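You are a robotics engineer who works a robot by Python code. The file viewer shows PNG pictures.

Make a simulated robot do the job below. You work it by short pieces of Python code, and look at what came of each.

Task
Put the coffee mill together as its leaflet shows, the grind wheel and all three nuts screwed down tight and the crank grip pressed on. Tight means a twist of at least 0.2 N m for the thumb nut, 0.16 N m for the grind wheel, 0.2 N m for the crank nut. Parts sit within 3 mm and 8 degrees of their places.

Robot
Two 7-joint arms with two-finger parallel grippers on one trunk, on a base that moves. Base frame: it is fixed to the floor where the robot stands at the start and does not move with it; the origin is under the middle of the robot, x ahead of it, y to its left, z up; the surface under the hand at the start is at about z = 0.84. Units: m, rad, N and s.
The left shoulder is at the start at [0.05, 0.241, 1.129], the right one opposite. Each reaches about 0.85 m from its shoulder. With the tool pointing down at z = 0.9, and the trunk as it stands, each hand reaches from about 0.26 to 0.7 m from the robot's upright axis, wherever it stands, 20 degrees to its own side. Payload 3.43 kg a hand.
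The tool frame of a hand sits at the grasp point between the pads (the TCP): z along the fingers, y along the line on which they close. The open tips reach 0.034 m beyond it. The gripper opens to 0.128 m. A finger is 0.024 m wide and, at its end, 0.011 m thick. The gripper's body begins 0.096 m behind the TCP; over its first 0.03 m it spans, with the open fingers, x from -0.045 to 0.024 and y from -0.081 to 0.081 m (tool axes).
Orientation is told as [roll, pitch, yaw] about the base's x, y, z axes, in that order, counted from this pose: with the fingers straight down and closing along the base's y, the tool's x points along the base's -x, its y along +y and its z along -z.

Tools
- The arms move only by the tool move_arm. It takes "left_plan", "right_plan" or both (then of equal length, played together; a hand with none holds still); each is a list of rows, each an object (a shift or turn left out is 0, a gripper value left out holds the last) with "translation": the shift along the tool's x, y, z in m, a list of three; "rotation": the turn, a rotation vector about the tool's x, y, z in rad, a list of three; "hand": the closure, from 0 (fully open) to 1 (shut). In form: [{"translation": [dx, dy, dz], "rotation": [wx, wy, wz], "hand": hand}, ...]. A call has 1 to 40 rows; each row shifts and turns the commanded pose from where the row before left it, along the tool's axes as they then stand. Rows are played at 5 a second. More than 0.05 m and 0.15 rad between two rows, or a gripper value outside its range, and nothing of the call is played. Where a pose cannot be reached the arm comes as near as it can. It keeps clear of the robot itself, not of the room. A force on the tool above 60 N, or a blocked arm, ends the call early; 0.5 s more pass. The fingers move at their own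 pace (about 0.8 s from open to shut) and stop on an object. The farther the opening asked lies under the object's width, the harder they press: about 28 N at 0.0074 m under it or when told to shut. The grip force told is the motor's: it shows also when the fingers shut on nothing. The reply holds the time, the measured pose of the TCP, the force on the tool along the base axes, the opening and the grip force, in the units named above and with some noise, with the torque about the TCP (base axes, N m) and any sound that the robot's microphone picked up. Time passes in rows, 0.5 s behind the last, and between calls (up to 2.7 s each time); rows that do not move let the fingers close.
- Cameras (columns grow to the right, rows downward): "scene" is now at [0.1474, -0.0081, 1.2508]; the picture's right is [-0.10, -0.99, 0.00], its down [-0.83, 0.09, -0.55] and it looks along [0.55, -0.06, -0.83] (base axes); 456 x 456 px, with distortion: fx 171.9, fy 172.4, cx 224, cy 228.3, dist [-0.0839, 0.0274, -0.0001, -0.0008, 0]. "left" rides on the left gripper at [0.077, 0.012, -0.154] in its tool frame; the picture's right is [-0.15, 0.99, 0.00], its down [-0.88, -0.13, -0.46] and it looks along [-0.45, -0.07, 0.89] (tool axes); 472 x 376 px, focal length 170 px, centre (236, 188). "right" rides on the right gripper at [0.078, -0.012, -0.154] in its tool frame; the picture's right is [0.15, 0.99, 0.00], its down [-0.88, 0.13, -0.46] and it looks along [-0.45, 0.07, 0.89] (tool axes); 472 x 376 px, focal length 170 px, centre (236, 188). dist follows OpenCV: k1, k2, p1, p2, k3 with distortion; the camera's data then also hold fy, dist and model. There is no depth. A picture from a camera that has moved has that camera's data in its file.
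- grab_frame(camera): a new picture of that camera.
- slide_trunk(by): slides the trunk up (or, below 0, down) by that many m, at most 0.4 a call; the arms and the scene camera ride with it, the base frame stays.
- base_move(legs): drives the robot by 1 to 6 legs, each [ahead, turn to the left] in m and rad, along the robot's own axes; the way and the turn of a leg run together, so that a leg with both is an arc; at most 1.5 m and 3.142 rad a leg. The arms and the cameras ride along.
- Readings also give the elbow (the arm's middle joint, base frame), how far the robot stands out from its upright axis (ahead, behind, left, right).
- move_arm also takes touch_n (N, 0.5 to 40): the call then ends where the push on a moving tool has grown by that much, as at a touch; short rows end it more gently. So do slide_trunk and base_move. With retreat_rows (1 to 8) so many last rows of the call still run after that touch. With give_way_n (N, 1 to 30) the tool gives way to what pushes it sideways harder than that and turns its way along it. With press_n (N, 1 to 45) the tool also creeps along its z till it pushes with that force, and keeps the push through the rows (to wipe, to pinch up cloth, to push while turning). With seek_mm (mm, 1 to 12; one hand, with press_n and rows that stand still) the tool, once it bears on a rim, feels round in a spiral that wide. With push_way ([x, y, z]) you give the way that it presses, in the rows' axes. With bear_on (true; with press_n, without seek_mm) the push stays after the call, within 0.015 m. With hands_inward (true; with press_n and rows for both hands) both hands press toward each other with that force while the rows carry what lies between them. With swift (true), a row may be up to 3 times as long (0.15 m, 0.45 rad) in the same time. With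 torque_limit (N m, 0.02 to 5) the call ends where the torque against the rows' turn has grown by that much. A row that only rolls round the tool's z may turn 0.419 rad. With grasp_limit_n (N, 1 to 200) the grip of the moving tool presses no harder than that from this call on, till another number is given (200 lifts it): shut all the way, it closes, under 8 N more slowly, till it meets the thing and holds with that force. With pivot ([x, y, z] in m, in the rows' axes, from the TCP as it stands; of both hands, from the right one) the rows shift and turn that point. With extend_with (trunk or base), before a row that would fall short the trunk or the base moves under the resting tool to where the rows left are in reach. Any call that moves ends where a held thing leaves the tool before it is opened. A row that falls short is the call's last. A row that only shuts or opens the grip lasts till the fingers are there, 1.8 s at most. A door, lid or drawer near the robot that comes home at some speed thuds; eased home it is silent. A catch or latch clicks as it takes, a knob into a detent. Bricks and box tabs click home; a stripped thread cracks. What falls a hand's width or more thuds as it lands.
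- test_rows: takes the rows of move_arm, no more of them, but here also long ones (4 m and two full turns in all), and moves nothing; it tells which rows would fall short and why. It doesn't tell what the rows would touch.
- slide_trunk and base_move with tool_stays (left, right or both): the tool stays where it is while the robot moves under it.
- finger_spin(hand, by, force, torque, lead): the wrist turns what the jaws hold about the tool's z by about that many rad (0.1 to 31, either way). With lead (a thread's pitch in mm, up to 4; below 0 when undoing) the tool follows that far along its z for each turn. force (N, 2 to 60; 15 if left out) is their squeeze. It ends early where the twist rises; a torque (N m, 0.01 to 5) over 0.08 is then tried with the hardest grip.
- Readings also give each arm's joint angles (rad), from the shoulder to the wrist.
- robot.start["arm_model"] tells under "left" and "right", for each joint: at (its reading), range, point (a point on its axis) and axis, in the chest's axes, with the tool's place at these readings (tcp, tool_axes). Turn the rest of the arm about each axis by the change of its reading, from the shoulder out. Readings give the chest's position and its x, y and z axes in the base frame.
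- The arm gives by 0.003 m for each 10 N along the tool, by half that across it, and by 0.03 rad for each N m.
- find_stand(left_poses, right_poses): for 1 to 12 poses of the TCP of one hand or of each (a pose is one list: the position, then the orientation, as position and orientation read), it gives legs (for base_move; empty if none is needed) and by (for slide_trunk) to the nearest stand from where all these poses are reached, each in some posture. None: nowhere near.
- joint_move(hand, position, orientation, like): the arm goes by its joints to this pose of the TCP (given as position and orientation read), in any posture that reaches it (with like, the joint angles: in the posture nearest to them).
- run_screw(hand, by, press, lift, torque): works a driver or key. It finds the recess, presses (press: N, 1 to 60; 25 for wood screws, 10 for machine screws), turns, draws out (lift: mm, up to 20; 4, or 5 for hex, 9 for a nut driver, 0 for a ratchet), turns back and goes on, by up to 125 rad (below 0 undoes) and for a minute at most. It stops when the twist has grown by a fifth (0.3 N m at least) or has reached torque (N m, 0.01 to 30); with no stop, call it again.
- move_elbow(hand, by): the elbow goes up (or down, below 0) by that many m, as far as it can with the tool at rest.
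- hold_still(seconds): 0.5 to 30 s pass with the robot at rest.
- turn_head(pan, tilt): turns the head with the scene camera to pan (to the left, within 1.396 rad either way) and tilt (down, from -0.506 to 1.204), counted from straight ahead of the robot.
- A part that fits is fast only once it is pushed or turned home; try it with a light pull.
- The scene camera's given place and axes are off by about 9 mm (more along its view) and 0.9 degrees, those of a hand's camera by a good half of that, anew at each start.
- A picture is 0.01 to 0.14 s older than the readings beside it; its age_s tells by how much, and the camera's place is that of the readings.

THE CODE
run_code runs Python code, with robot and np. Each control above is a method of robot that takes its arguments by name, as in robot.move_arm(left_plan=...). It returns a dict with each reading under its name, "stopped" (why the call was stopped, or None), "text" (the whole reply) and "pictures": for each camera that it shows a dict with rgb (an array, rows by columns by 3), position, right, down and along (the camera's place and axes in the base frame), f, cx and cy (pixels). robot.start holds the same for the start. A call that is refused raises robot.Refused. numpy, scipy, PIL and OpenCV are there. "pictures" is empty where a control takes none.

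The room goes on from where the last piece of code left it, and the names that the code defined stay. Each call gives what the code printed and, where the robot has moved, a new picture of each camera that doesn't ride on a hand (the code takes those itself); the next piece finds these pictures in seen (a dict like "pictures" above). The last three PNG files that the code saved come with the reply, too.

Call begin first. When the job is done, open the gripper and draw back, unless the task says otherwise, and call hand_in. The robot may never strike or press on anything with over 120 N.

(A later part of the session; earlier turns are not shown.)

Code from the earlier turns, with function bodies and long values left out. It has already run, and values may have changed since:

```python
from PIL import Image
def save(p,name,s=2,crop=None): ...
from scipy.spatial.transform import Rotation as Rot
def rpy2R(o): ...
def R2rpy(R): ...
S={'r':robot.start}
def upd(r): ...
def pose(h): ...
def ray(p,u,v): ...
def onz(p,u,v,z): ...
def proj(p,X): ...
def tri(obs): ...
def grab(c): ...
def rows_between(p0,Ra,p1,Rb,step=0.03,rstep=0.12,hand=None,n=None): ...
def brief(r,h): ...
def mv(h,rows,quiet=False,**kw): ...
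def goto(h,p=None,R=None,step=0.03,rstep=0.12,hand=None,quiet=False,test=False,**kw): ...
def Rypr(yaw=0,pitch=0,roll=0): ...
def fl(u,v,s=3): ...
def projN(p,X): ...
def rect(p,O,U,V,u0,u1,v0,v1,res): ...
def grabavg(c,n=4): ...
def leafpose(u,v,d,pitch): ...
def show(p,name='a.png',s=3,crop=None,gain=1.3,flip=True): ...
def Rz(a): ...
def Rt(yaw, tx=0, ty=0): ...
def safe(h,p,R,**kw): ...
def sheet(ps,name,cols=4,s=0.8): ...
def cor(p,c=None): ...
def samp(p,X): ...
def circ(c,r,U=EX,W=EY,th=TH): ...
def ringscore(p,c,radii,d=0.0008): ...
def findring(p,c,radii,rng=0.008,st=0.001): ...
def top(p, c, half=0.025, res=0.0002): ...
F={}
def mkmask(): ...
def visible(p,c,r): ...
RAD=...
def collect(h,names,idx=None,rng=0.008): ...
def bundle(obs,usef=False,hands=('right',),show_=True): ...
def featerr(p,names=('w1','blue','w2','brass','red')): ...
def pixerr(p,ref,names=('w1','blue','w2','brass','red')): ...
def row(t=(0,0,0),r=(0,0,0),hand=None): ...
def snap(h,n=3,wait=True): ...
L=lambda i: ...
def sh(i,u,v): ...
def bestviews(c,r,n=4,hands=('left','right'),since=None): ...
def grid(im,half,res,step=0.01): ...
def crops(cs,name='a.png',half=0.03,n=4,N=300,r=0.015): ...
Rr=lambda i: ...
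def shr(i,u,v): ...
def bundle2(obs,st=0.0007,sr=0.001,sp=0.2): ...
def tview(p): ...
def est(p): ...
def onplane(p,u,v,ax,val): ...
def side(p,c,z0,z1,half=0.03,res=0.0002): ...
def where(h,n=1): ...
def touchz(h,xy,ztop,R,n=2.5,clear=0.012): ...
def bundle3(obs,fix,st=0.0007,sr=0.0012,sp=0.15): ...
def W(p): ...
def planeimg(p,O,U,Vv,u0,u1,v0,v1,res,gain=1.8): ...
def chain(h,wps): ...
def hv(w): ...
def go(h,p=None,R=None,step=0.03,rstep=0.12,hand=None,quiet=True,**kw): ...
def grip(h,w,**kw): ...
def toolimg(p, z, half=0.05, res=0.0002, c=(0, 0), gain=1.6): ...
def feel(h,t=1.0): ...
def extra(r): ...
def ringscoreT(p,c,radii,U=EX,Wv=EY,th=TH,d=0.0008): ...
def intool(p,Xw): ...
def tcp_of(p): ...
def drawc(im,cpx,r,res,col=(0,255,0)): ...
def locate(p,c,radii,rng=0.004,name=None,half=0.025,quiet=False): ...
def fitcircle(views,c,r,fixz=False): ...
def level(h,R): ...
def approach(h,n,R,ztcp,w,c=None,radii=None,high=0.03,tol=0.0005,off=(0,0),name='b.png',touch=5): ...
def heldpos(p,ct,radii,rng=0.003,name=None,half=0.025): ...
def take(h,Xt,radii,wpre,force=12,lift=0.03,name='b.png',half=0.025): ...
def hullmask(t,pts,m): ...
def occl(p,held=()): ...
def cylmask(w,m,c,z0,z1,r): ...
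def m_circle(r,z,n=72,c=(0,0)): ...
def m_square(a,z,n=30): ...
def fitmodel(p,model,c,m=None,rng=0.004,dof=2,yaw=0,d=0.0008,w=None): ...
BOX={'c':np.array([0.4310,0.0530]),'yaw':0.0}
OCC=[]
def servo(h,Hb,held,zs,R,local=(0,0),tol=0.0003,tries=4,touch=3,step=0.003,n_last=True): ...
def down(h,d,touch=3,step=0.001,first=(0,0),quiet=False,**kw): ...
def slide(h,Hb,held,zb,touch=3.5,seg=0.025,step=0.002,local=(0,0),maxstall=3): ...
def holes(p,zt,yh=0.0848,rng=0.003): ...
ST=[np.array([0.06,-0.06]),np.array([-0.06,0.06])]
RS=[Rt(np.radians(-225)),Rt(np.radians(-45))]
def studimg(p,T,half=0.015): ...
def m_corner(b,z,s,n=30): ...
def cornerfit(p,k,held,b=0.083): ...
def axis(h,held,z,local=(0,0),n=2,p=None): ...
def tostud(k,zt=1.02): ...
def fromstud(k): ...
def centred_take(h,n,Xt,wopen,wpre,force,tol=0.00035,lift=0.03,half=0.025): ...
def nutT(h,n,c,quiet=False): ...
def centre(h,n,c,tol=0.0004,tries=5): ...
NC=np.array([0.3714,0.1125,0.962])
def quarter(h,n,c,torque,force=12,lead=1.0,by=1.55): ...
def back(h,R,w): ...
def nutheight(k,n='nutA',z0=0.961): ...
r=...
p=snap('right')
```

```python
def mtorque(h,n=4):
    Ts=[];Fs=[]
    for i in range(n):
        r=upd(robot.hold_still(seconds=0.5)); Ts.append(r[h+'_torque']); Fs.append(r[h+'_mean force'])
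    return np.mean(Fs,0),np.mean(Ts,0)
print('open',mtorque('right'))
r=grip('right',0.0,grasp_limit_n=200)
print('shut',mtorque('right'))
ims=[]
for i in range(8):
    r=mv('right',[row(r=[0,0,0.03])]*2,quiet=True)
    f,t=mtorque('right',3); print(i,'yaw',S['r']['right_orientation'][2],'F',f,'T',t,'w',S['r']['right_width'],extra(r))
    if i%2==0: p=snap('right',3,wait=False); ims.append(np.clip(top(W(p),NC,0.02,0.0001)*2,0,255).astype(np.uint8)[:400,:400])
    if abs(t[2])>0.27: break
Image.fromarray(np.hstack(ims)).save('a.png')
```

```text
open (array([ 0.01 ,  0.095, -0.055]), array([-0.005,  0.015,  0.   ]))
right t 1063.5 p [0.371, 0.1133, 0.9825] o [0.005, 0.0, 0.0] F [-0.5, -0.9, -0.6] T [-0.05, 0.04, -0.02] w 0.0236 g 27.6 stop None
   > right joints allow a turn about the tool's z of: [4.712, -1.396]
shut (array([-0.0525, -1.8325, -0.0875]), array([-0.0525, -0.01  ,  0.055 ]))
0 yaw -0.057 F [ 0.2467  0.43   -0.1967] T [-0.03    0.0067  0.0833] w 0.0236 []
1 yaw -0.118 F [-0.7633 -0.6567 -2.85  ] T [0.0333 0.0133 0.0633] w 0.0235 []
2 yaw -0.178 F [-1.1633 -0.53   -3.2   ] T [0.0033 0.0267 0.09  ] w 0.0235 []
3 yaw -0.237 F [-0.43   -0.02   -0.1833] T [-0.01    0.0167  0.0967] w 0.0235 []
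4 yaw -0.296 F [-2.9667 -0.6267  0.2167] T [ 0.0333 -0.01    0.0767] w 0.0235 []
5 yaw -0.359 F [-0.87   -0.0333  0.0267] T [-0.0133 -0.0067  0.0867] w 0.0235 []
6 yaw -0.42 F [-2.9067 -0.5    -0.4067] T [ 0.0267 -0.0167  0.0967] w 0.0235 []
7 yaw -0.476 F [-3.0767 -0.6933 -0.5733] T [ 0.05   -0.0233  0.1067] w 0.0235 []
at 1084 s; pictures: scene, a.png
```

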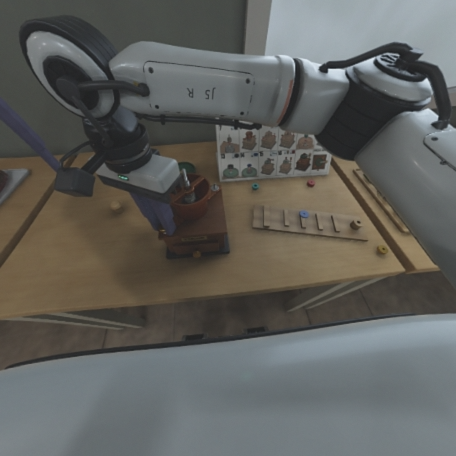

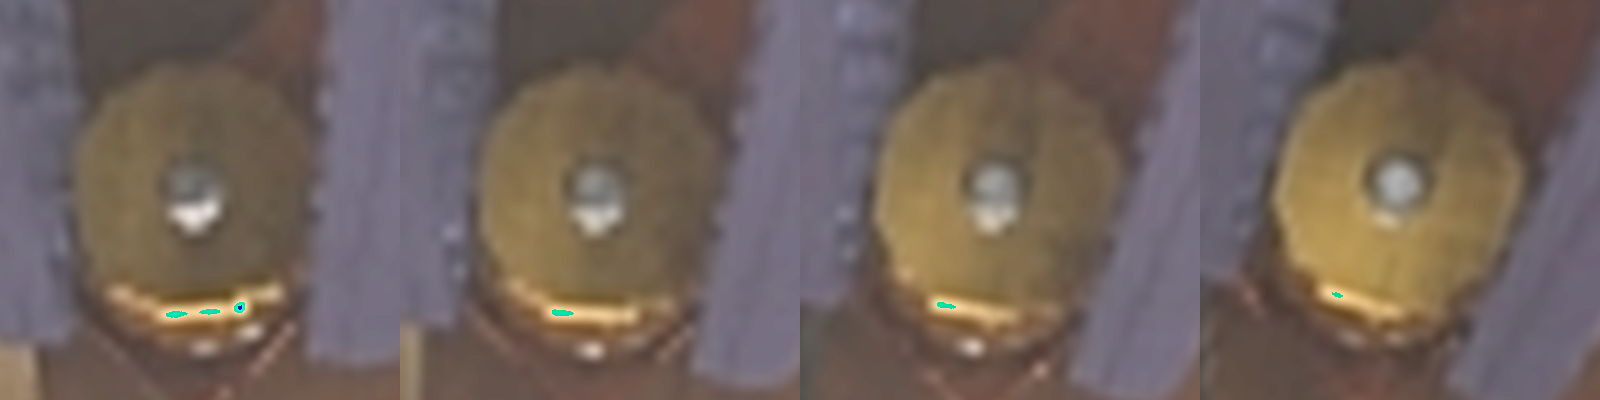

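```python
def twist(h,amax,target,d=0.12,lead=0.001,verbose=True):
    done=0;t=np.zeros(3)
    while done<amax-1e-6:
        a=min(d,amax-done); done+=a
        r=mv(h,[row([0,0,lead*a/2/(2*np.pi)],[0,0,a/2])]*2,quiet=True,torque_limit=0.5)
        f,t=mtorque(h,3)
        if verbose: print('yaw',S['r'][h+'_orientation'][2],'z',S['r'][h+'_position'][2],'F',np.round(f,1),'T',np.round(t,3),'w',S['r'][h+'_width'],extra(r))
        if t[2]>target or r['stopped']: return t[2],True
        if t[2]>target*0.7: d=min(d,0.06)
    return t[2],False
print(twist('right',1.08,0.27))
```

```text
yaw -0.596 z 0.9825 F [-0.5 -0.4 -0. ] T [-0.01   0.01   0.093] w 0.0235 []
yaw -0.718 z 0.9825 F [-0.3  0.3 -0.1] T [-0.013 -0.043  0.107] w 0.0235 []
yaw -0.835 z 0.9825 F [ 2.6 -0.1 -2.5] T [-0.007 -0.05   0.087] w 0.0235 []
yaw -0.96 z 0.9825 F [-0.9 -0.2 -3. ] T [ 0.007 -0.023  0.083] w 0.0235 []
yaw -1.075 z 0.9825 F [-0.5 -0.2 -0.1] T [-0.013  0.013  0.107] w 0.0235 []
yaw -1.196 z 0.9825 F [-0.3  0.   0. ] T [-0.017  0.     0.117] w 0.0235 []
yaw -1.316 z 0.9825 F [-0.3 -0.1  0. ] T [0.007 0.027 0.117] w 0.0235 []
yaw -1.434 z 0.9825 F [-0.5  0.1 -3.1] T [ 0.007 -0.01   0.13 ] w 0.0236 []
yaw -1.557 z 0.9825 F [-0.5 -0.2  0.1] T [0.033 0.02  0.153] w 0.0236 []
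(np.float64(0.15333333333333332), False)
at 1103 s; pictures: scene
```

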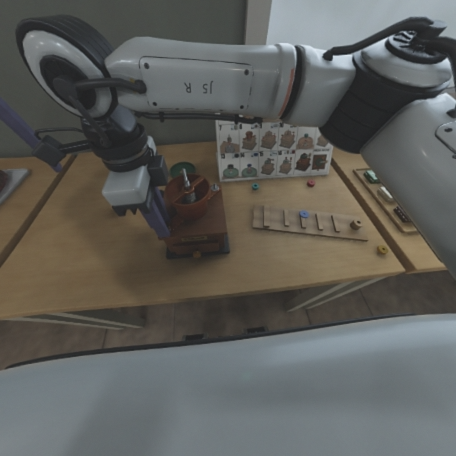

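```python
for k in range(3):
    back('right',Rt(0),0.033); p,X,Xt=centre('right','nutA',NC,tol=0.0005,tries=4)
    grip('right',0.028,quiet=True); grip('right',0.0,quiet=True)
    tq,done=twist('right',1.56,0.27,d=0.2); print(tq,done)
    if done: break
p=snap('right'); show(p,'a.png',8,(185,110,285,210),gain=1.4)
```

```text
centred: world [0.3714 0.1128 0.958 ] tool [-0.0394 -0.4687 24.5604]
yaw -0.199 z 0.9832 F [-0.3  0.5  0.1] T [-0.007  0.003  0.107] w 0.0246 []
yaw -0.399 z 0.9824 F [0.1 0.  0.1] T [-0.007  0.023  0.083] w 0.0248 []
yaw -0.601 z 0.9824 F [-0.1 -0.2 -0.1] T [ 0.017  0.007 -0.053] w 0.0239 []
yaw -0.8 z 0.9838 F [-0.5  0.8  0.2] T [ 0.02  -0.003  0.137] w 0.0234 []
yaw -1.0 z 0.9828 F [-0.5  0.2  0. ] T [-0.01  -0.033  0.143] w 0.0243 []
yaw -1.202 z 0.9828 F [-0.   0.  -0.1] T [ 0.023 -0.013  0.127] w 0.0251 []
yaw -1.402 z 0.9828 F [0.5 2.5 0. ] T [ 0.03   0.083 -0.03 ] w 0.0246 []
yaw -1.56 z 0.9828 F [ 0.1 -0.2  0.1] T [ 0.01  -0.033  0.057] w 0.0234 []
0.056666666666666664 False
centred: world [0.3718 0.1135 0.958 ] tool [ 0.566  -0.5821 25.3794]
yaw -0.195 z 0.9835 F [0.3 0.7 0.3] T [ 0.    -0.01   0.113] w 0.0244 []
yaw -0.401 z 0.9835 F [-2.4 -0.1 -0. ] T [0.05  0.07  0.083] w 0.0249 []
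yaw -0.604 z 0.9838 F [ 2.4 -0.2  0.3] T [-0.02  -0.067 -0.047] w 0.0246 []
yaw -0.806 z 0.9834 F [-0.2  0.3 -0.3] T [-0.023  0.03   0.06 ] w 0.0235 []
yaw -1.002 z 0.9833 F [ 0.2 -0.2  0. ] T [-0.013 -0.013  0.127] w 0.024 []
yaw -1.204 z 0.983 F [-0.  -0.2  2.7] T [-0.017  0.05   0.113] w 0.0248 []
yaw -1.404 z 0.983 F [-0.1  0.7  0.2] T [0.01  0.003 0.02 ] w 0.0246 []
yaw -1.569 z 0.983 F [-0.7 -2.3  0.1] T [-0.073  0.013 -0.1  ] w 0.0237 []
-0.09999999999999999 False
centred: world [0.3711 0.1126 0.958 ] tool [-0.2284 -0.1224 25.2659]
yaw -0.19 z 0.9831 F [ 0.2 -0.3  0.2] T [ 0.    -0.017  0.157] w 0.0237 []
yaw -0.393 z 0.9831 F [-0.1 -2.8  0.2] T [-0.12   0.02   0.147] w 0.0249 []
yaw -0.597 z 0.983 F [-2.1 -1.9  0.1] T [ 0.023 -0.003  0.013] w 0.0249 []
yaw -0.797 z 0.983 F [-0.3  0.2  0.2] T [-0.013  0.017 -0.04 ] w 0.0239 []
yaw -0.992 z 0.9829 F [-0.1  1.1  0.3] T [0.003 0.007 0.137] w 0.0238 []
yaw -1.192 z 0.983 F [0.4 0.3 0. ] T [0.01  0.007 0.127] w 0.0247 []
yaw -1.393 z 0.9842 F [ 0.3  0.3 -0. ] T [ 0.01  -0.01   0.067] w 0.0249 []
yaw -1.555 z 0.9836 F [-0.4  0.1 -0. ] T [ 0.017  0.043 -0.03 ] w 0.0242 []
-0.03 False
at 1172 s; pictures: scene, a.png
```

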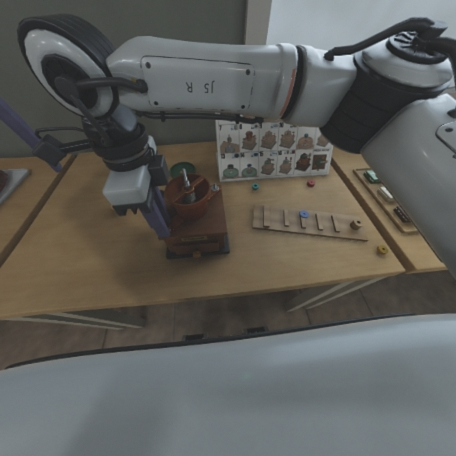

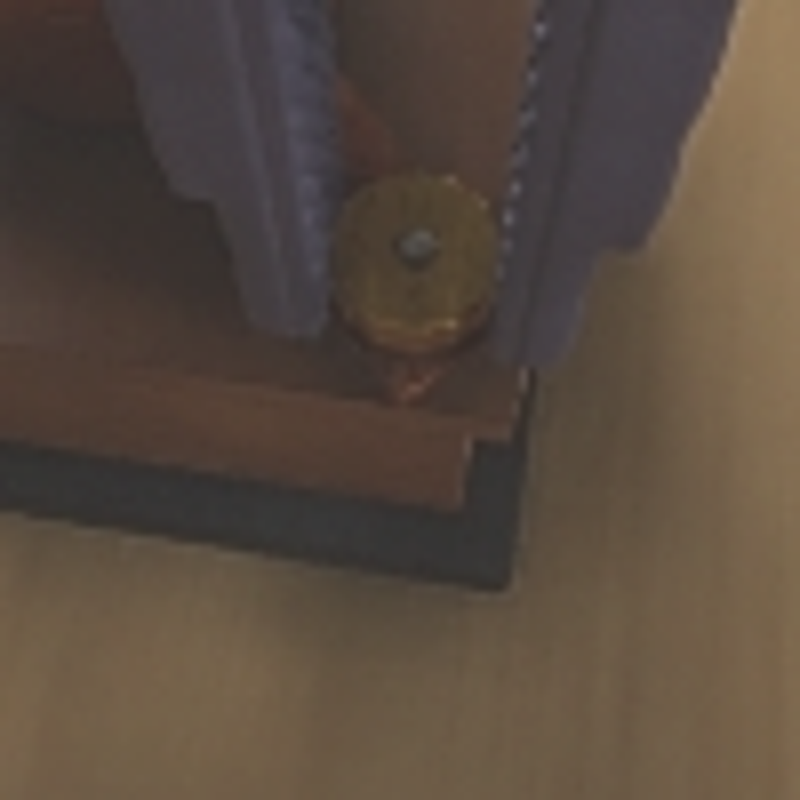

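```python
back('right',Rt(0),0.033); p,X,Xt=centre('right','nutA',NC,tol=0.0005,tries=4)
grip('right',0.028,quiet=True); r=grip('right',0.0)
print(mtorque('right'))
for lim in (0.15,0.2,0.25):
    r=mv('right',[row(r=[0,0,0.04])]*10,torque_limit=lim,quiet=True); 
    print(lim,'yaw',r['right_orientation'][2],'T',r['right_torque'],'w',r['right_width'],extra(r))
    if not r['stopped']: break
```

```text
centred: world [0.3723 0.1126 0.958 ] tool [-0.0352 -0.1136 25.3444]
right t 1175.8 p [0.3721, 0.112, 0.9838] o [0.004, 0.0, -0.004] F [-0.2, -0.1, 0.1] T [-0.01, 0.04, -0.01] w 0.0241 g 27.9 stop None
   > right joints allow a turn about the tool's z of: [4.712, -1.396]
(array([-0.04  , -0.1125,  0.2225]), array([ 0.0075, -0.025 , -0.025 ]))
right t 1179.2 p [0.3719, 0.112, 0.9838] o [0.002, 0.003, -0.13] F [-0.7, -0.5, 1.2] T [0.02, -0.01, -0.14] w 0.0231 g 27.8 stop stopped in row 5 (right hand): the torque grew by the amount asked; the commanded pose is now the measured one
   > right joints allow a turn about the tool's z of: [4.538, -1.571]
   > stopped in row 5 (right hand): the torque grew by the amount asked; the commanded pose is now the measured one
0.15 yaw -0.13 T [0.02, -0.01, -0.14] w 0.0231 ['stopped in row 5 (right hand): the torque grew by the amount asked; the commanded pose is now the measured one']
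right t 1180.0 p [0.3718, 0.1121, 0.9838] o [0.002, 0.003, -0.145] F [0.0, -0.4, -0.1] T [-0.01, -0.01, -0.08] w 0.0231 g 27.7 stop stopped in row 2 (right hand): the torque grew by the amount asked; the commanded pose is now the measured one
   > right joints allow a turn about the tool's z of: [4.538, -1.571]
   > stopped in row 2 (right hand): the torque grew by the amount asked; the commanded pose is now the measured one
0.2 yaw -0.145 T [-0.01, -0.01, -0.08] w 0.0231 ['stopped in row 2 (right hand): the torque grew by the amount asked; the commanded pose is now the measured one']
right t 1180.8 p [0.3717, 0.1121, 0.9838] o [0.001, 0.0, -0.16] F [-0.6, -0.6, 1.1] T [-0.03, -0.03, -0.11] w 0.0234 g 27.9 stop stopped in row 2 (right hand): the torque grew by the amount asked; the commanded pose is now the measured one
   > right joints allow a turn about the tool's z of: [4.538, -1.571]
   > stopped in row 2 (right hand): the torque grew by the amount asked; the commanded pose is now the measured one
0.25 yaw -0.16 T [-0.03, -0.03, -0.11] w 0.0234 ['stopped in row 2 (right hand): the torque grew by the amount asked; the commanded pose is now the measured one']
at 1181 s; pictures: scene
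```

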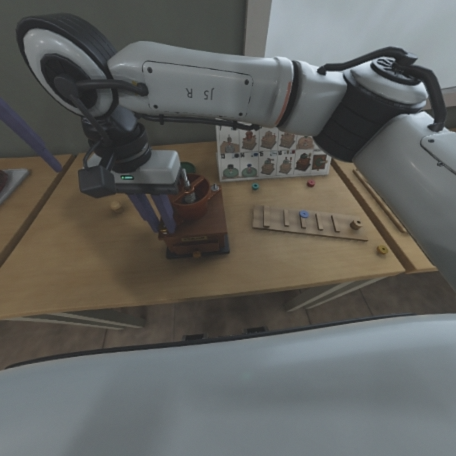

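```python
def probe(h,lim,d=0.03,n=12,wopen=0.029):
    grip(h,wopen,quiet=True); r=grip(h,0.0,quiet=True); f,t0=mtorque(h,3); y0=S['r'][h+'_orientation'][2]; w0=S['r'][h+'_width']
    r=upd(robot.move_arm(**{h+'_plan':[row(r=[0,0,d])]*n},torque_limit=lim))
    f,t1=mtorque(h,2)
    print('limit',lim,'start twist %.3f'%t0[2],'w',w0,'->',r[h+'_width'],'turned %.3f'%((y0-r[h+'_orientation'][2]+np.pi)%(2*np.pi)-np.pi),'end T',r[h+'_torque'][2],'rest %.3f'%t1[2],extra(r))
    return r
r=probe('right',0.22)
if r['stopped']: r=probe('right',0.28)
```

```text
limit 0.22 start twist 0.003 w 0.0233 -> 0.0231 turned 0.006 end T -0.1 rest 0.025 ['stopped in row 2 (right hand): the torque grew by the amount asked; the commanded pose is now the measured one']
limit 0.28 start twist 0.043 w 0.0232 -> 0.0235 turned 0.016 end T -0.09 rest 0.000 ['stopped in row 2 (right hand): the torque grew by the amount asked; the commanded pose is now the measured one']
at 1190 s; pictures: scene
```

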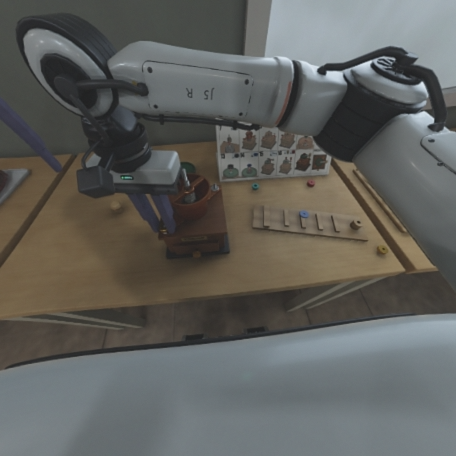

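```python
def upd(r):
    if 'left_position' in r:
        S['r']=r
        ex=[l for l in extra(r) if not l.startswith(('stopped in row','fingers rolled','strokes'))]
        if ex: print('   !!',ex)
    return r
grip('right',0.034,quiet=True); back('right',RS[1],0.034)
mv('right',[row([0,0,-0.01])]*3,quiet=True)
fromstud(1)
go('right',[0.32,-0.42,1.0],Rt(-0.8))
p,X,Xt=approach('right','nutB',Rt(-0.8),0.877,0.038,high=0.03,tol=0.0007)
F['nutB']=X.copy()
p,H=centred_take('right','nutB',Xt,0.038,0.031,15)
go('right',[0.34,-0.40,1.0],Rt(-0.8))
tostud(0,1.025)
Hb=H+[0,0,0.013]; held=[(Hb[0],0,H[2],Hb[2],0.013)]
p,ok=servo('right',Hb,held,[0.972,0.9625],RS[0],local=ST[0],tries=4,tol=0.0004)
show(p,'a.png',8,(185,110,285,210),gain=1.4)
```

```text
at z 0.9056 part in tool [-0.8  -2.56 52.03] step [-1.  -2.6 16.6]
  at z 0.8901 part in tool [-0.37 -0.28 36.59] step [-0.2 -0.3 10.1]
  at z 0.8800 part in tool [ 0.54  0.44 26.5 ] step [0.6 0.6 3. ]
  at z 0.8766 part in tool [-0.04 -0.5  23.04] step [-0.1 -0.5 -0.4]
world [ 0.3051 -0.4594  0.8535] tool(mm) [ 0.04 -0.47 23.04] score 2.07
tcp [ 0.3054 -0.459   0.8766]
before closing [ 0.0314 -0.4973 23.0439]
right t 1208.7 p [0.3055, -0.4591, 0.877] o [-0.001, -0.006, -0.797] F [-0.3, -0.6, -0.6] T [-0.02, -0.01, -0.01] w 0.0252 g 13.3 stop None
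   > right joints allow a turn about the tool's z of: [4.887, -1.047]
held at (tool mm) [ 0.   -0.03 23.04] score 2.05
held at (tool mm) [-0.16 -0.05 23.04] score 1.92
width 0.0252 force 13.3 [1.0, 0.2, -0.5]
  z 0.9879 err [-2.1  -0.24 15.92] box [430.6  54. ] -0.0020 sc 6.8 60
  z 0.9720 err [ 0.04 -0.6   9.49] box [430.4  55.2] -0.0034 sc 7.0 60
  z 0.9628 err [0.16 1.19 0.26] box [431.4  55.7] -0.0040 sc 6.9 60
  z 0.9628 err [ 0.19 -0.06  0.31] box [431.2  54.7] -0.0019 sc 6.8 60
at 1227 s; pictures: scene, b.png, a.png
```

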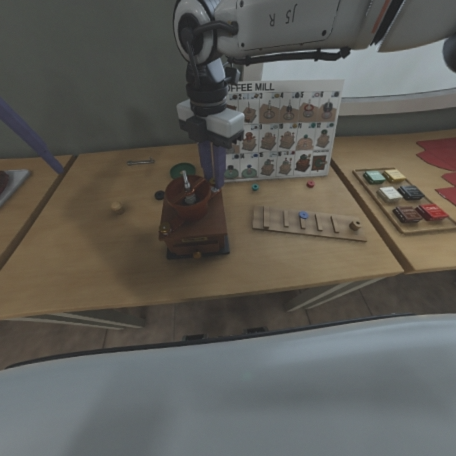

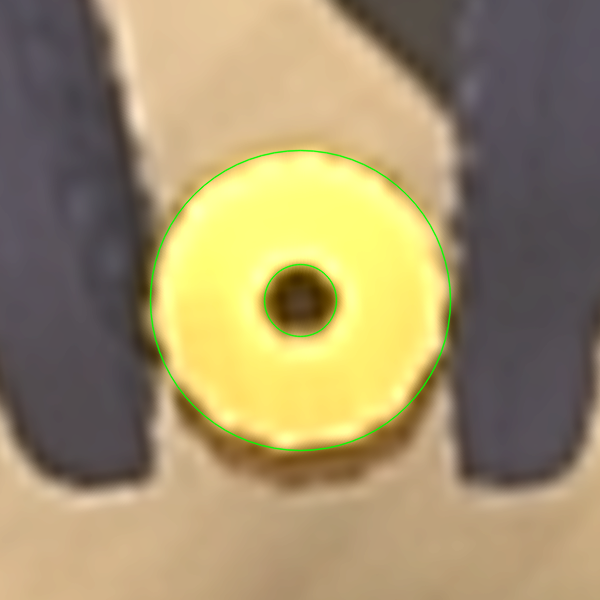

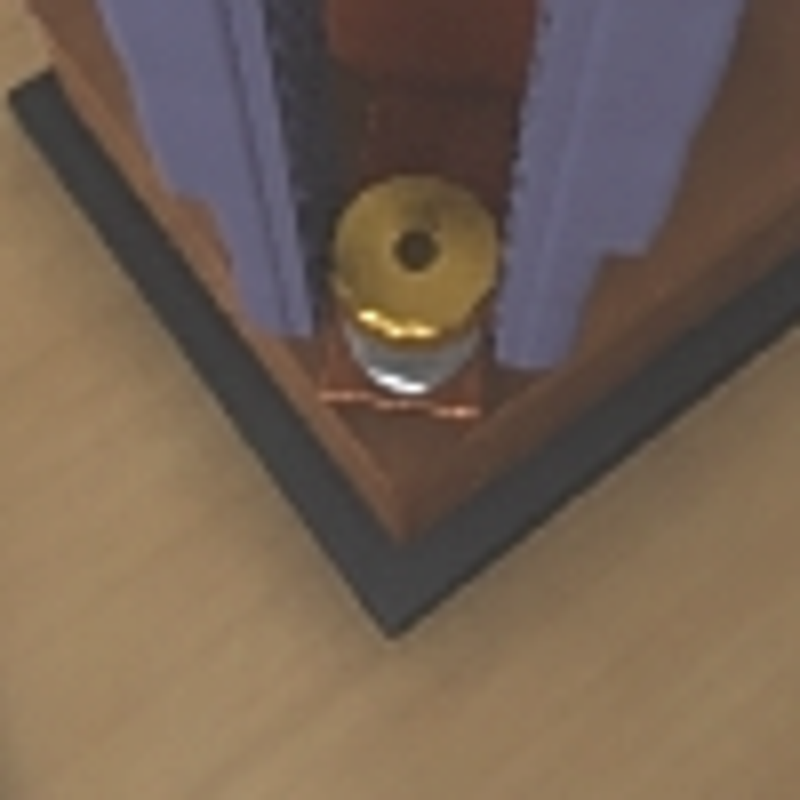

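```python
r,t=down('right',0.016,touch=3,step=0.0006); print('bottom',t[2]-Hb[2])
T,p,info=axis('right',held,t[2]-Hb[2],ST[0]); print((T-Hb)*1000,mtorque('right'))
show(p,'a.png',8,(185,110,285,210),gain=1.4)
def stroke(h,a,lim,d=0.1,lead=0.001):
    n=int(round(a/d)); y0=S['r'][h+'_orientation'][2]; f,t0=mtorque(h,2); w0=S['r'][h+'_width']
    r=upd(robot.move_arm(**{h+'_plan':[row([0,0,lead*a/n/(2*np.pi)],[0,0,a/n])]*n},torque_limit=lim))
    f,t1=mtorque(h,2); turned=(y0-r[h+'_orientation'][2]+0.5)%(2*np.pi)-0.5
    print('stroke: turned %.2f'%turned,'twist before %.2f after %.2f'%(t0[2],t1[2]),'F',np.round(f,1),'w',w0,'->',r[h+'_width'],'z',r[h+'_position'][2],'STOP' if r['stopped'] else '')
    return r,turned
if t[2]-Hb[2]<0.953:
    grip('right',0.0,grasp_limit_n=200,quiet=True)
    r,a=stroke('right',0.78,0.25)
    NC=np.array([0.4908,-0.006,0.960]); RST=Rt(np.radians(-180))
    tot=a
    for i in range(5):
        if r['stopped']: break
        back('right',RS[0],0.033); z,p=nutheight(0,'nutB'); NC[2]=z
        back('right',RST,0.033); p,X,Xt=centre('right','nutB',NC,tol=0.0005,tries=4)
        grip('right',0.028,quiet=True); grip('right',0.0,quiet=True)
        r,a=stroke('right',1.57,0.25); tot+=a
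    print('total',tot)
```

```text
down: tcp [ 0.4909 -0.0056  0.998 ] F [-1.3, -0.8, 0.0] T [-0.03, 0.03, 0.01] w 0.0252 STOP []
bottom 0.9619366123918832
[-0.3888  0.2156  0.1008] (array([-0.0875,  0.1325, -0.4325]), array([0.    , 0.0125, 0.0025]))
at 1231 s; pictures: scene, a.png
```

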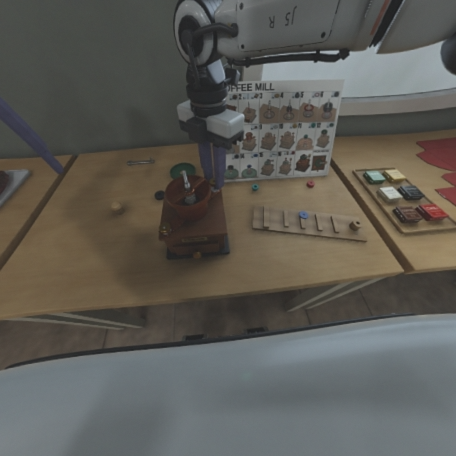

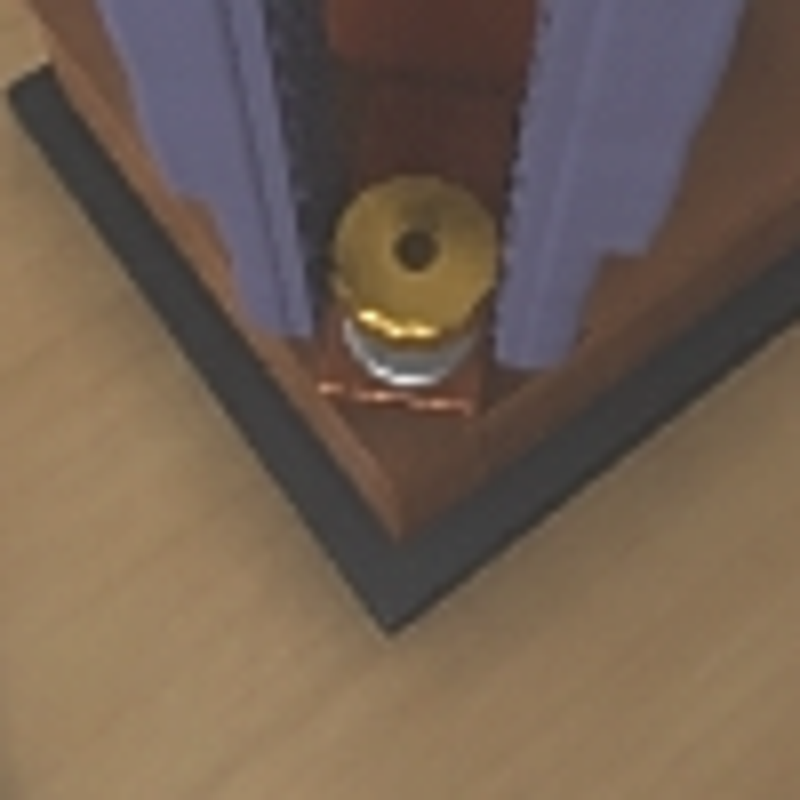

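```python
for k in range(3):
    e=T-Hb
    r,t=down('right',0.015,touch=3,step=0.0006,first=e[:2]*0.7); print('bottom',t[2]-Hb[2])
    T,p,info=axis('right',held,t[2]-Hb[2],ST[0]); print((T-Hb)*1000,mtorque('right',2))
    if t[2]-Hb[2]<0.953: break
show(p,'a.png',8,(185,110,285,210),gain=1.4)
```

```text
down: tcp [ 0.4907 -0.0059  0.9969] F [0.4, -0.7, -0.5] T [0.01, 0.01, -0.02] w 0.0252 STOP []
bottom 0.9608601842431752
[ 0.0931 -0.1909 -0.0508] (array([ 0.065,  0.175, -0.315]), array([0.005, 0.02 , 0.015]))
down: tcp [ 0.4907 -0.0058  0.9927] F [-0.7, 0.7, -0.7] T [-0.01, -0.01, -0.05] w 0.0252 STOP []
bottom 0.9566446899119823
[-0.1067  0.1255  0.0905] (array([ 0.165,  0.065, -0.385]), array([-0.005, -0.01 , -0.005]))
down: tcp [ 0.491  -0.0063  0.9866] F [0.7, -0.8, 0.2] T [-0.03, -0.05, 0.0] w 0.0252 STOP []
bottom 0.9505548352240485
[-0.5055  0.1669  0.0018] (array([ 1.94 , -2.49 ,  0.205]), array([-0.03 , -0.055,  0.01 ]))
at 1242 s; pictures: scene, a.png
```

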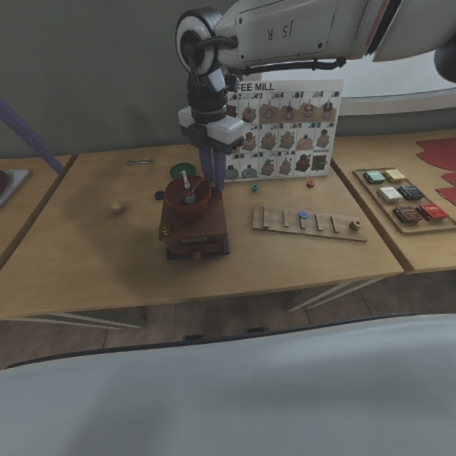

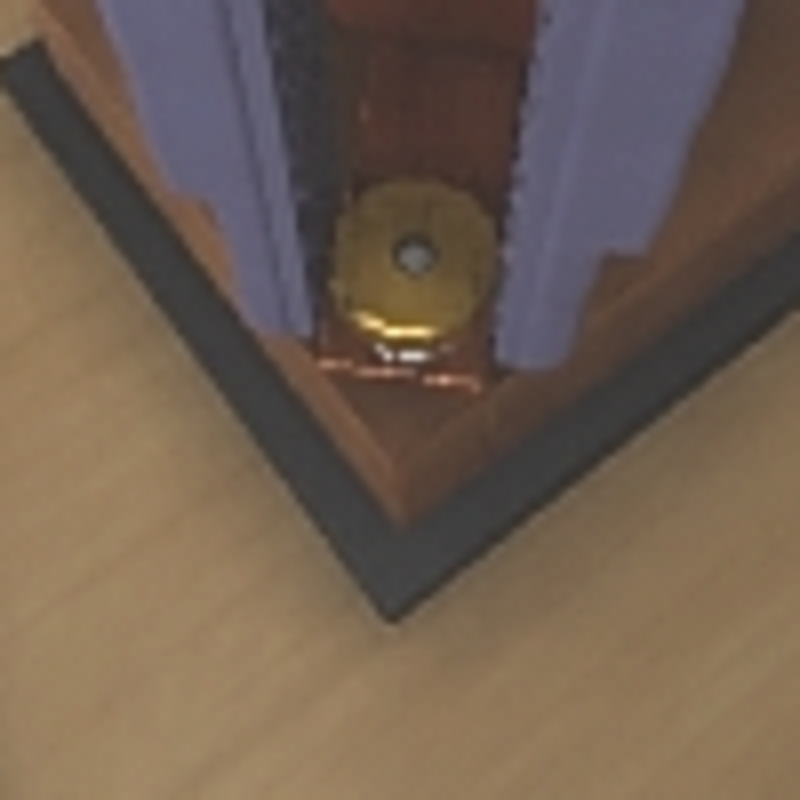

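```python
grip('right',0.0,grasp_limit_n=200,quiet=True)
r=mv('right',[row()]*3+[row(r=[0,0,0.098])]*8,press_n=4,torque_limit=0.3); print(where('right')[0],mtorque('right',2))
NC=np.array([0.4908,-0.006,0.960]); RST=Rt(np.radians(-180)); tot=0.78
def runnut(N):
    global tot
    for i in range(N):
        back('right',RS[0],0.033); z,p=nutheight(0,'nutB'); NC[2]=z
        back('right',RST,0.033); p,X,Xt=centre('right','nutB',NC,tol=0.0005,tries=4)
        grip('right',0.028,quiet=True); grip('right',0.0,quiet=True)
        r,a=stroke('right',1.57,0.25); tot+=a
        if r['stopped']: break
    print('total',tot)
runnut(5)
```

```text
right t 1245.2 p [0.4906, -0.006, 0.9859] o [-0.006, 0.01, 1.573] F [2.4, -3.1, 4.3] T [-0.03, 0.05, 0.02] w 0.0247 g 26.6 stop None
   > right joints allow a turn about the tool's z of: [0.698, -5.585]
[ 0.491  -0.0063  0.9863] (array([ 2.055, -2.495,  3.925]), array([-0.03 ,  0.02 ,  0.005]))
   nut top z 0.9590 box [431.3  55.1] yaw -0.0022
centred: world [ 0.4891 -0.0059  0.959 ] tool [ 0.3372  0.6018 25.2679]
stroke: turned 1.56 twist before 0.00 after 0.03 F [ 4.8  4.  -0.1] w 0.0251 -> 0.0251 z 0.9852 
   nut top z 0.9588 box [430.9  55.3] yaw -0.0004
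centred: world [ 0.49   -0.0069  0.9588] tool [ 1.1861  0.4963 25.2864]
stroke: turned 1.58 twist before -0.03 after 0.04 F [ 3.2  4.1 -0.2] w 0.0248 -> 0.0248 z 0.9856 
   nut top z 0.9591 box [430.6  54.1] yaw -0.0043
centred: world [ 0.4887 -0.0084  0.9591] tool [-0.2926  0.2637 26.6393]
stroke: turned 1.56 twist before 0.01 after 0.02 F [ 3.1  4.  -0. ] w 0.0252 -> 0.0252 z 0.9843 
   nut top z 0.9584 box [430.1  54.5] yaw -0.0020
centred: world [ 0.4886 -0.0078  0.9584] tool [-2.2249 -0.163  26.8898]
stroke: turned 1.57 twist before 0.01 after -0.02 F [ 1.   2.5 -0.1] w 0.0251 -> 0.0251 z 0.9856 
   nut top z 0.9580 box [431.4  53.6] yaw -0.0031
centred: world [ 0.4904 -0.0069  0.958 ] tool [ 0.2346  0.5354 26.7714]
stroke: turned 1.56 twist before -0.00 after 0.03 F [ 3.5  3.9 -0. ] w 0.0247 -> 0.0247 z 0.9839 
total 8.613185307179585
at 1313 s; pictures: scene
```

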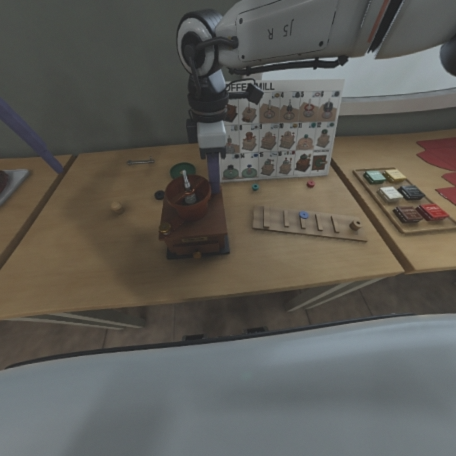

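```python
def centre_stud(k,tol=0.0004,tries=4):
    for i in range(tries):
        T,p,info=axis('right',[(0,0,0.02,0.04,0.013)],0.955,ST[k])
        if np.abs(T[:2]).max()<tol or i==tries-1: break
        mv('right',[row([T[0]*0.8,T[1]*0.8,0])],quiet=True)
    return T
def runnut(N):
    global tot
    for i in range(N):
        back('right',RS[0],0.033); T=centre_stud(0); z,p=nutheight(0,'nutB')
        mv('right',[row(r=[0,0,-0.3925],hand=hv(0.029))]*2,quiet=True); grip('right',0.0,quiet=True)
        print('   centre',T*1000,'F',mtorque('right',1)[0])
        r,a=stroke('right',1.57,0.25); tot+=a
        if r['stopped']: break
    print('total',tot)
runnut(6)
```

```text
nut top z 0.9576 box [431.1  55.2] yaw -0.0043
   centre [ 0.201 -0.012 29.717] F [-0.33 -2.85  0.47]
stroke: turned 1.57 twist before -0.01 after 0.01 F [ 2.8 -0.5  0.5] w 0.0249 -> 0.0249 z 0.9854 
   nut top z 0.9576 box [431.5  54.6] yaw -0.0030
   centre [-0.881   0.0034 29.0997] F [0.23 0.01 0.08]
stroke: turned 1.57 twist before -0.01 after -0.05 F [ 0.6 -0.2  2.6] w 0.0246 -> 0.0246 z 0.985 
   nut top z 0.9570 box [430.4  54.1] yaw -0.0022
   centre [-0.3557 -0.2316 29.0329] F [-0.28 -1.11  0.16]
stroke: turned 1.57 twist before 0.03 after -0.01 F [2.4 0.5 0. ] w 0.0249 -> 0.0249 z 0.9845 
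   nut top z 0.9573 box [431.1  54.5] yaw -0.0034
   centre [ 0.3645 -0.2256 29.645 ] F [ 0.16 -0.62  0.02]
stroke: turned 1.58 twist before 0.02 after 0.01 F [ 2.6 -0.2 -0. ] w 0.0248 -> 0.0248 z 0.984 
   nut top z 0.9579 box [430.9  54.6] yaw -0.0032
   centre [ 0.3108 -0.1647 30.6615] F [-0.05 -0.51  0.14]
stroke: turned 1.57 twist before 0.00 after -0.02 F [ 0.2 -0.4 -0.1] w 0.0248 -> 0.0248 z 0.984 
   nut top z 0.9572 box [431.5  54.3] yaw -0.0019
   centre [ 0.6408  0.5323 30.0008] F [-0.37 -2.1   0.13]
stroke: turned 1.56 twist before -0.03 after 0.04 F [ 0.5 -0.1  0.1] w 0.025 -> 0.025 z 0.9854 
total 18.038111843077516
at 1383 s; pictures: scene
```

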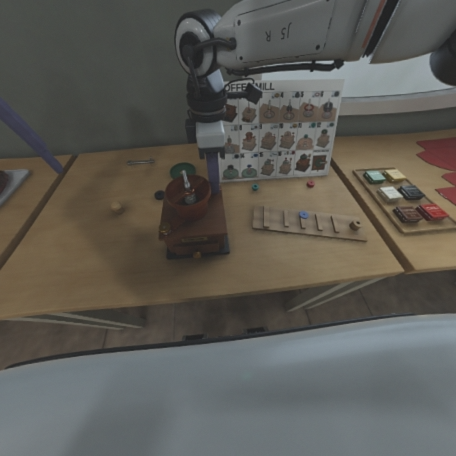

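```python
runnut(8)
```

```text
nut top z 0.9565 box [430.9  54.5] yaw -0.0024
   centre [-0.7093  0.0248 29.8872] F [0.06 0.79 0.26]
stroke: turned 1.33 twist before 0.00 after -0.04 F [-0.   0.1 -0.1] w 0.025 -> 0.0232 z 0.985 STOP
total 19.370111843077517
at 1400 s; pictures: scene
```

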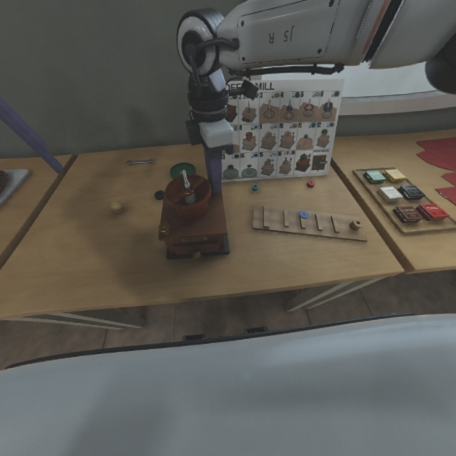

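```python
import inspect
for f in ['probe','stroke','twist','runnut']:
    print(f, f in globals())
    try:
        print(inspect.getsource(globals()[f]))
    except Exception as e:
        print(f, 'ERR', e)
print(where('right'), S['r']['right_width'])
```

```text
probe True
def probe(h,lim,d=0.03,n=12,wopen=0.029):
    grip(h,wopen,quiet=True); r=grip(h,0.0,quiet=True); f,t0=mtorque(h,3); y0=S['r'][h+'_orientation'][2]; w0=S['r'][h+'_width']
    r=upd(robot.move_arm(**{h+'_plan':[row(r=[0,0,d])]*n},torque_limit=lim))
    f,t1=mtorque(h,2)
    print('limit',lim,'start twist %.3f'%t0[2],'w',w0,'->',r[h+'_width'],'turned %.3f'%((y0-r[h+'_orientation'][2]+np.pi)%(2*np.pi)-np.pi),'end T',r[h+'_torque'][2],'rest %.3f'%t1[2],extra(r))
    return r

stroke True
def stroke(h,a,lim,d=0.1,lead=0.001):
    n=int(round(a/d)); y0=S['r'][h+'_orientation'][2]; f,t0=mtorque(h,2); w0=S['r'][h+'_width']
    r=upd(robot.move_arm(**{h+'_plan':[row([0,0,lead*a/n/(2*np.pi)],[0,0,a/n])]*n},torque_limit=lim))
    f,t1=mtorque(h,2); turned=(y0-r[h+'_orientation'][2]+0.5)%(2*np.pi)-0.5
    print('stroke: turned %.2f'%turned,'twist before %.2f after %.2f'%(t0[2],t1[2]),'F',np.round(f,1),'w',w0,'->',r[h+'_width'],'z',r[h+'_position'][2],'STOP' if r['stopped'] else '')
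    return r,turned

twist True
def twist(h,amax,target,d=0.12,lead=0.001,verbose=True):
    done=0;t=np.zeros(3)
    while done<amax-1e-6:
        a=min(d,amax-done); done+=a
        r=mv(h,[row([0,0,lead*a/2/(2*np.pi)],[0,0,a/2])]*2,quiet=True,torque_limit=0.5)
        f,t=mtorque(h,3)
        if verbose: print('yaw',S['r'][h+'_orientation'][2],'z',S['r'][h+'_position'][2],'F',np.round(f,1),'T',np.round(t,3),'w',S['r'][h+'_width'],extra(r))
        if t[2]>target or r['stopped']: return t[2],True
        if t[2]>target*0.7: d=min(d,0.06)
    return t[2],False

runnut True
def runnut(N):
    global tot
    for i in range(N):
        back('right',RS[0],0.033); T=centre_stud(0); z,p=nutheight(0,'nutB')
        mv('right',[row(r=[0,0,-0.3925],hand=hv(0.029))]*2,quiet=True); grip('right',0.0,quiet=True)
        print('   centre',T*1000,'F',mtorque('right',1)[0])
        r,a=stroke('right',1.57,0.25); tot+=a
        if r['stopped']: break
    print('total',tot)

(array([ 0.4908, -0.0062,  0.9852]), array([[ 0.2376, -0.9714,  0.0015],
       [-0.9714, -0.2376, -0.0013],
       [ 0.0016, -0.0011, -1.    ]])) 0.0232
at 1400 s; pictures: none, as the robot has not moved
```

```python
r=probe('right',0.28,n=8)
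print(S['r']['right_orientation'])
```

```text
limit 0.28 start twist 0.007 w 0.023 -> 0.023 turned 0.228 end T -0.07 rest -0.050 ['stopped in row 8 (right hand): the torque grew by the amount asked; the commanded pose is now the measured one']
[0.0, 0.003, 1.587]
at 1407 s; pictures: scene
```

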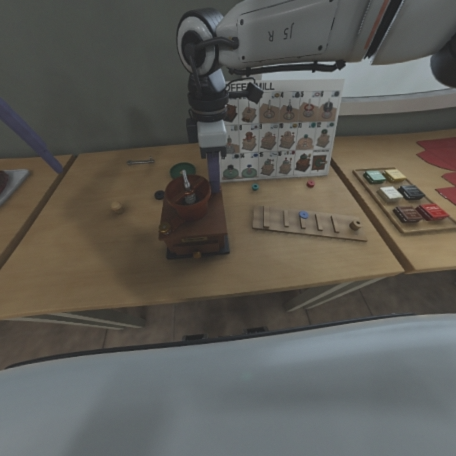

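```python
print(Rot.from_matrix(RS[0]@Rt(0).T).as_rotvec())
back('right',RS[0],0.033)
T=centre_stud(0)
print(S['r']['right_orientation'])
r=probe('right',0.28,n=8)
print(S['r']['right_orientation'])
```

```text
[0.     0.     2.3562]
[0.0, -0.001, 2.36]
limit 0.28 start twist 0.000 w 0.0233 -> 0.0232 turned 0.132 end T -0.02 rest -0.025 ['stopped in row 6 (right hand): the torque grew by the amount asked; the commanded pose is now the measured one']
[-0.004, 0.0, 2.228]
at 1419 s; pictures: scene
```

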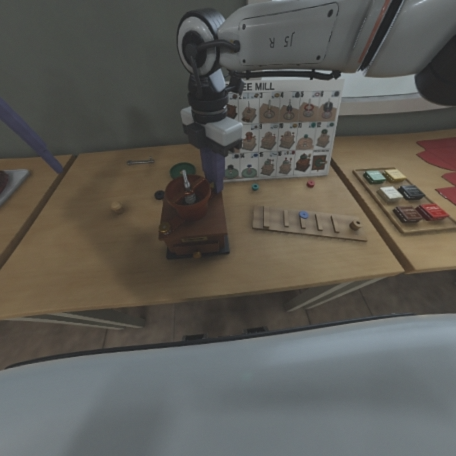

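```python
r=probe('right',0.28,n=8)
print(S['r']['right_orientation'])
r=probe('right',0.28,n=8)
print(S['r']['right_orientation'])
```

```text
limit 0.28 start twist -0.003 w 0.0232 -> 0.0232 turned 0.027 end T -0.12 rest -0.045 ['stopped in row 3 (right hand): the torque grew by the amount asked; the commanded pose is now the measured one']
[-0.002, 0.0, 2.206]
limit 0.28 start twist 0.010 w 0.0232 -> 0.0232 turned 0.025 end T -0.16 rest -0.030 ['stopped in row 3 (right hand): the torque grew by the amount asked; the commanded pose is now the measured one']
[-0.003, -0.001, 2.185]
at 1428 s; pictures: scene
```

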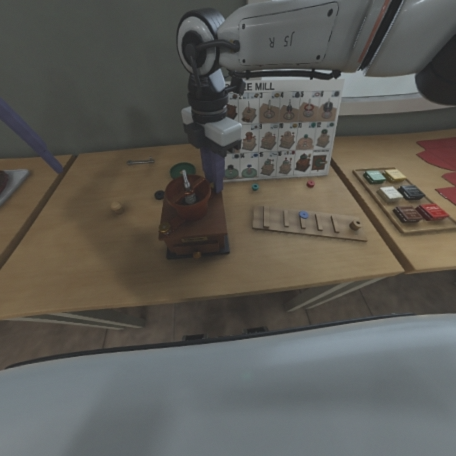

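```python
r=upd(robot.finger_spin(hand='right',by=0.4,force=28,torque=0.27,lead=1.0))
print(r['text'])
```

```text
   !! ['stopped: the twist at the wrist rose to the torque asked for']
clock: 1438.0
left_position: [0.4229, 0.3622, 1.1002]
left_orientation: [0.005, -0.001, 0.502]
left_contact_force: [0.1, 0.2, -0.6]
left_mean force: [-0.05, 0.09, -0.14]
left_torque: [0.01, 0.01, 0.04]
left_width: 0.1274
left_finger_force: 0.1
left_joint angles: [2.297, 1.065, -1.866, 1.646, -1.199, 1.895, -2.049]
left_elbow: [0.1795, 0.5015, 1.2337]
right_position: [0.4897, -0.0061, 0.9858]
right_orientation: [-0.001, 0.001, 2.12]
right_contact_force: [-0.6, -0.7, 0.2]
right_mean force: [-0.06, 0.07, -0.02]
right_torque: [-0.01, 0.03, 0.0]
right_width: 0.0361
right_finger_force: 0.1
right_joint angles: [1.97, 0.136, -1.855, 1.314, -1.129, 1.466, 2.121]
right_elbow: [0.3381, -0.264, 1.242]
trunk travel left (down, up): [-0.3, 0.101]
robot x, y, heading: [-0.0003, -0.0011, 0.005]
stands out: [0.563, 0.28, 0.569, 0.331]
chest position: [0.0008, 0.0018, 1.1285]
chest axes: [[1.0, 0.0, 0.0], [0.0, 1.0, 0.0], [0.0, 0.0, 1.0]]
head pan, tilt: [-0.103, 0.983]
fingers rolled: 0.017
strokes: 2
stopped: the twist at the wrist rose to the torque asked for
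at 1438 s; pictures: scene
```

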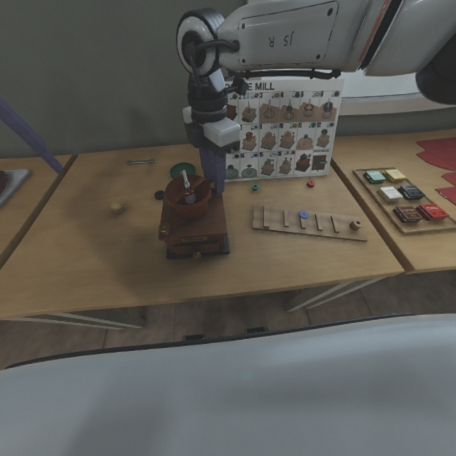

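```python
back('right',RS[0],0.034)
t,_=where('right')
go('right',[t[0],t[1],t[2]+0.035],RS[0],step=0.01)
fromstud(0)
print(where('right'))
print(RAD, F)
print(OCC, BOX)
```

```text
(array([ 0.459 , -0.2005,  1.039 ]), array([[-0.3606,  0.9327, -0.0015],
       [ 0.9327,  0.3606, -0.0007],
       [-0.0001, -0.0016, -1.    ]]))
{'red': [0.0285, 0.0208], 'w1': [0.0106, 0.0033], 'blue': [0.0135, 0.0033], 'w2': [0.0106, 0.0033], 'brass': [0.0116, 0.0052], 'teal': [0.0117, 0.0051], 'rnut': [0.0128, 0.003], 'burr': [0.0276, 0.0197], 'bush': [0.011, 0.0052], 'wheel': [0.0185, 0.0051], 'spring': [0.0095, 0.0052], 'lid': [0.013], 'nutA': [0.0125, 0.003], 'nutB': [0.0125, 0.003], 'hub': [0.0128, 0.0079], 'cone': [0.0098, 0.0054]} {'red': array([ 0.454 , -0.1584,  0.86  ]), 'w1': array([ 0.4615, -0.2165,  0.8592]), 'blue': array([ 0.4432, -0.273 ,  0.8606]), 'w2': array([ 0.4214, -0.316 ,  0.8592]), 'brass': array([ 0.419 , -0.3668,  0.861 ]), 'teal': array([ 0.5847, -0.1499,  0.8565]), 'rnut': array([ 0.5858, -0.357 ,  0.8546]), 'burr': array([ 0.577 , -0.2255,  0.8645]), 'bush': array([0.4312, 0.053 , 0.9326]), 'wheel': array([0.5903, 0.1825, 0.8515]), 'spring': array([0.599 , 0.035 , 0.8693]), 'lid': array([0.7098, 0.1075, 0.8425]), 'nutA': array([ 0.2809, -0.0766,  0.853 ]), 'knob': array([0.5344, 0.3092, 0.8741]), 'hub': array([0.3789, 0.2895, 0.909 ]), 'cone': array([ 0.2866, -0.3477,  0.865 ]), 'nutB': array([ 0.3051, -0.4594,  0.8535])}
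[(0, 0, 0.94, 0.975, 0.039), (0, 0, 0.995, 1.009, 0.051), (0.04242, -0.04242, 0.94, 0.946, 0.016), (0.05656, -0.05656, 0.94, 0.946, 0.016), (0.0707, -0.0707, 0.94, 0.946, 0.016), (-0.04242, 0.04242, 0.94, 0.946, 0.016), (-0.05656, 0.05656, 0.94, 0.946, 0.016), (-0.0707, 0.0707, 0.94, 0.946, 0.016)] {'c': array([0.431, 0.053]), 'yaw': 0.0}
at 1447 s; pictures: scene
```

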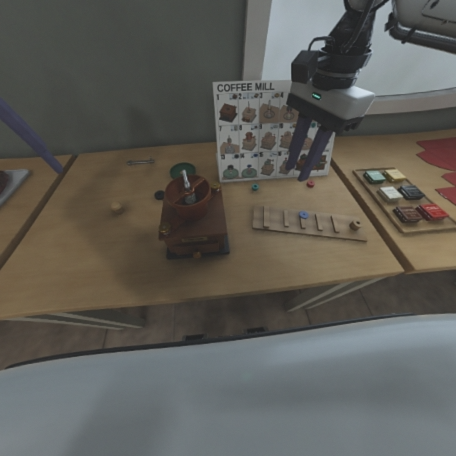

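```python
go('right',[0.52,-0.15,0.95],Rt(0),hand=hv(0.05))
p=snap('right',3)
show(p,'a.png',2)
Image.fromarray(side(W(p),F['teal'],0.83,0.88,0.025,0.0001)).save('b.png')
```

```text
at 1450 s; pictures: scene, a.png, b.png
```

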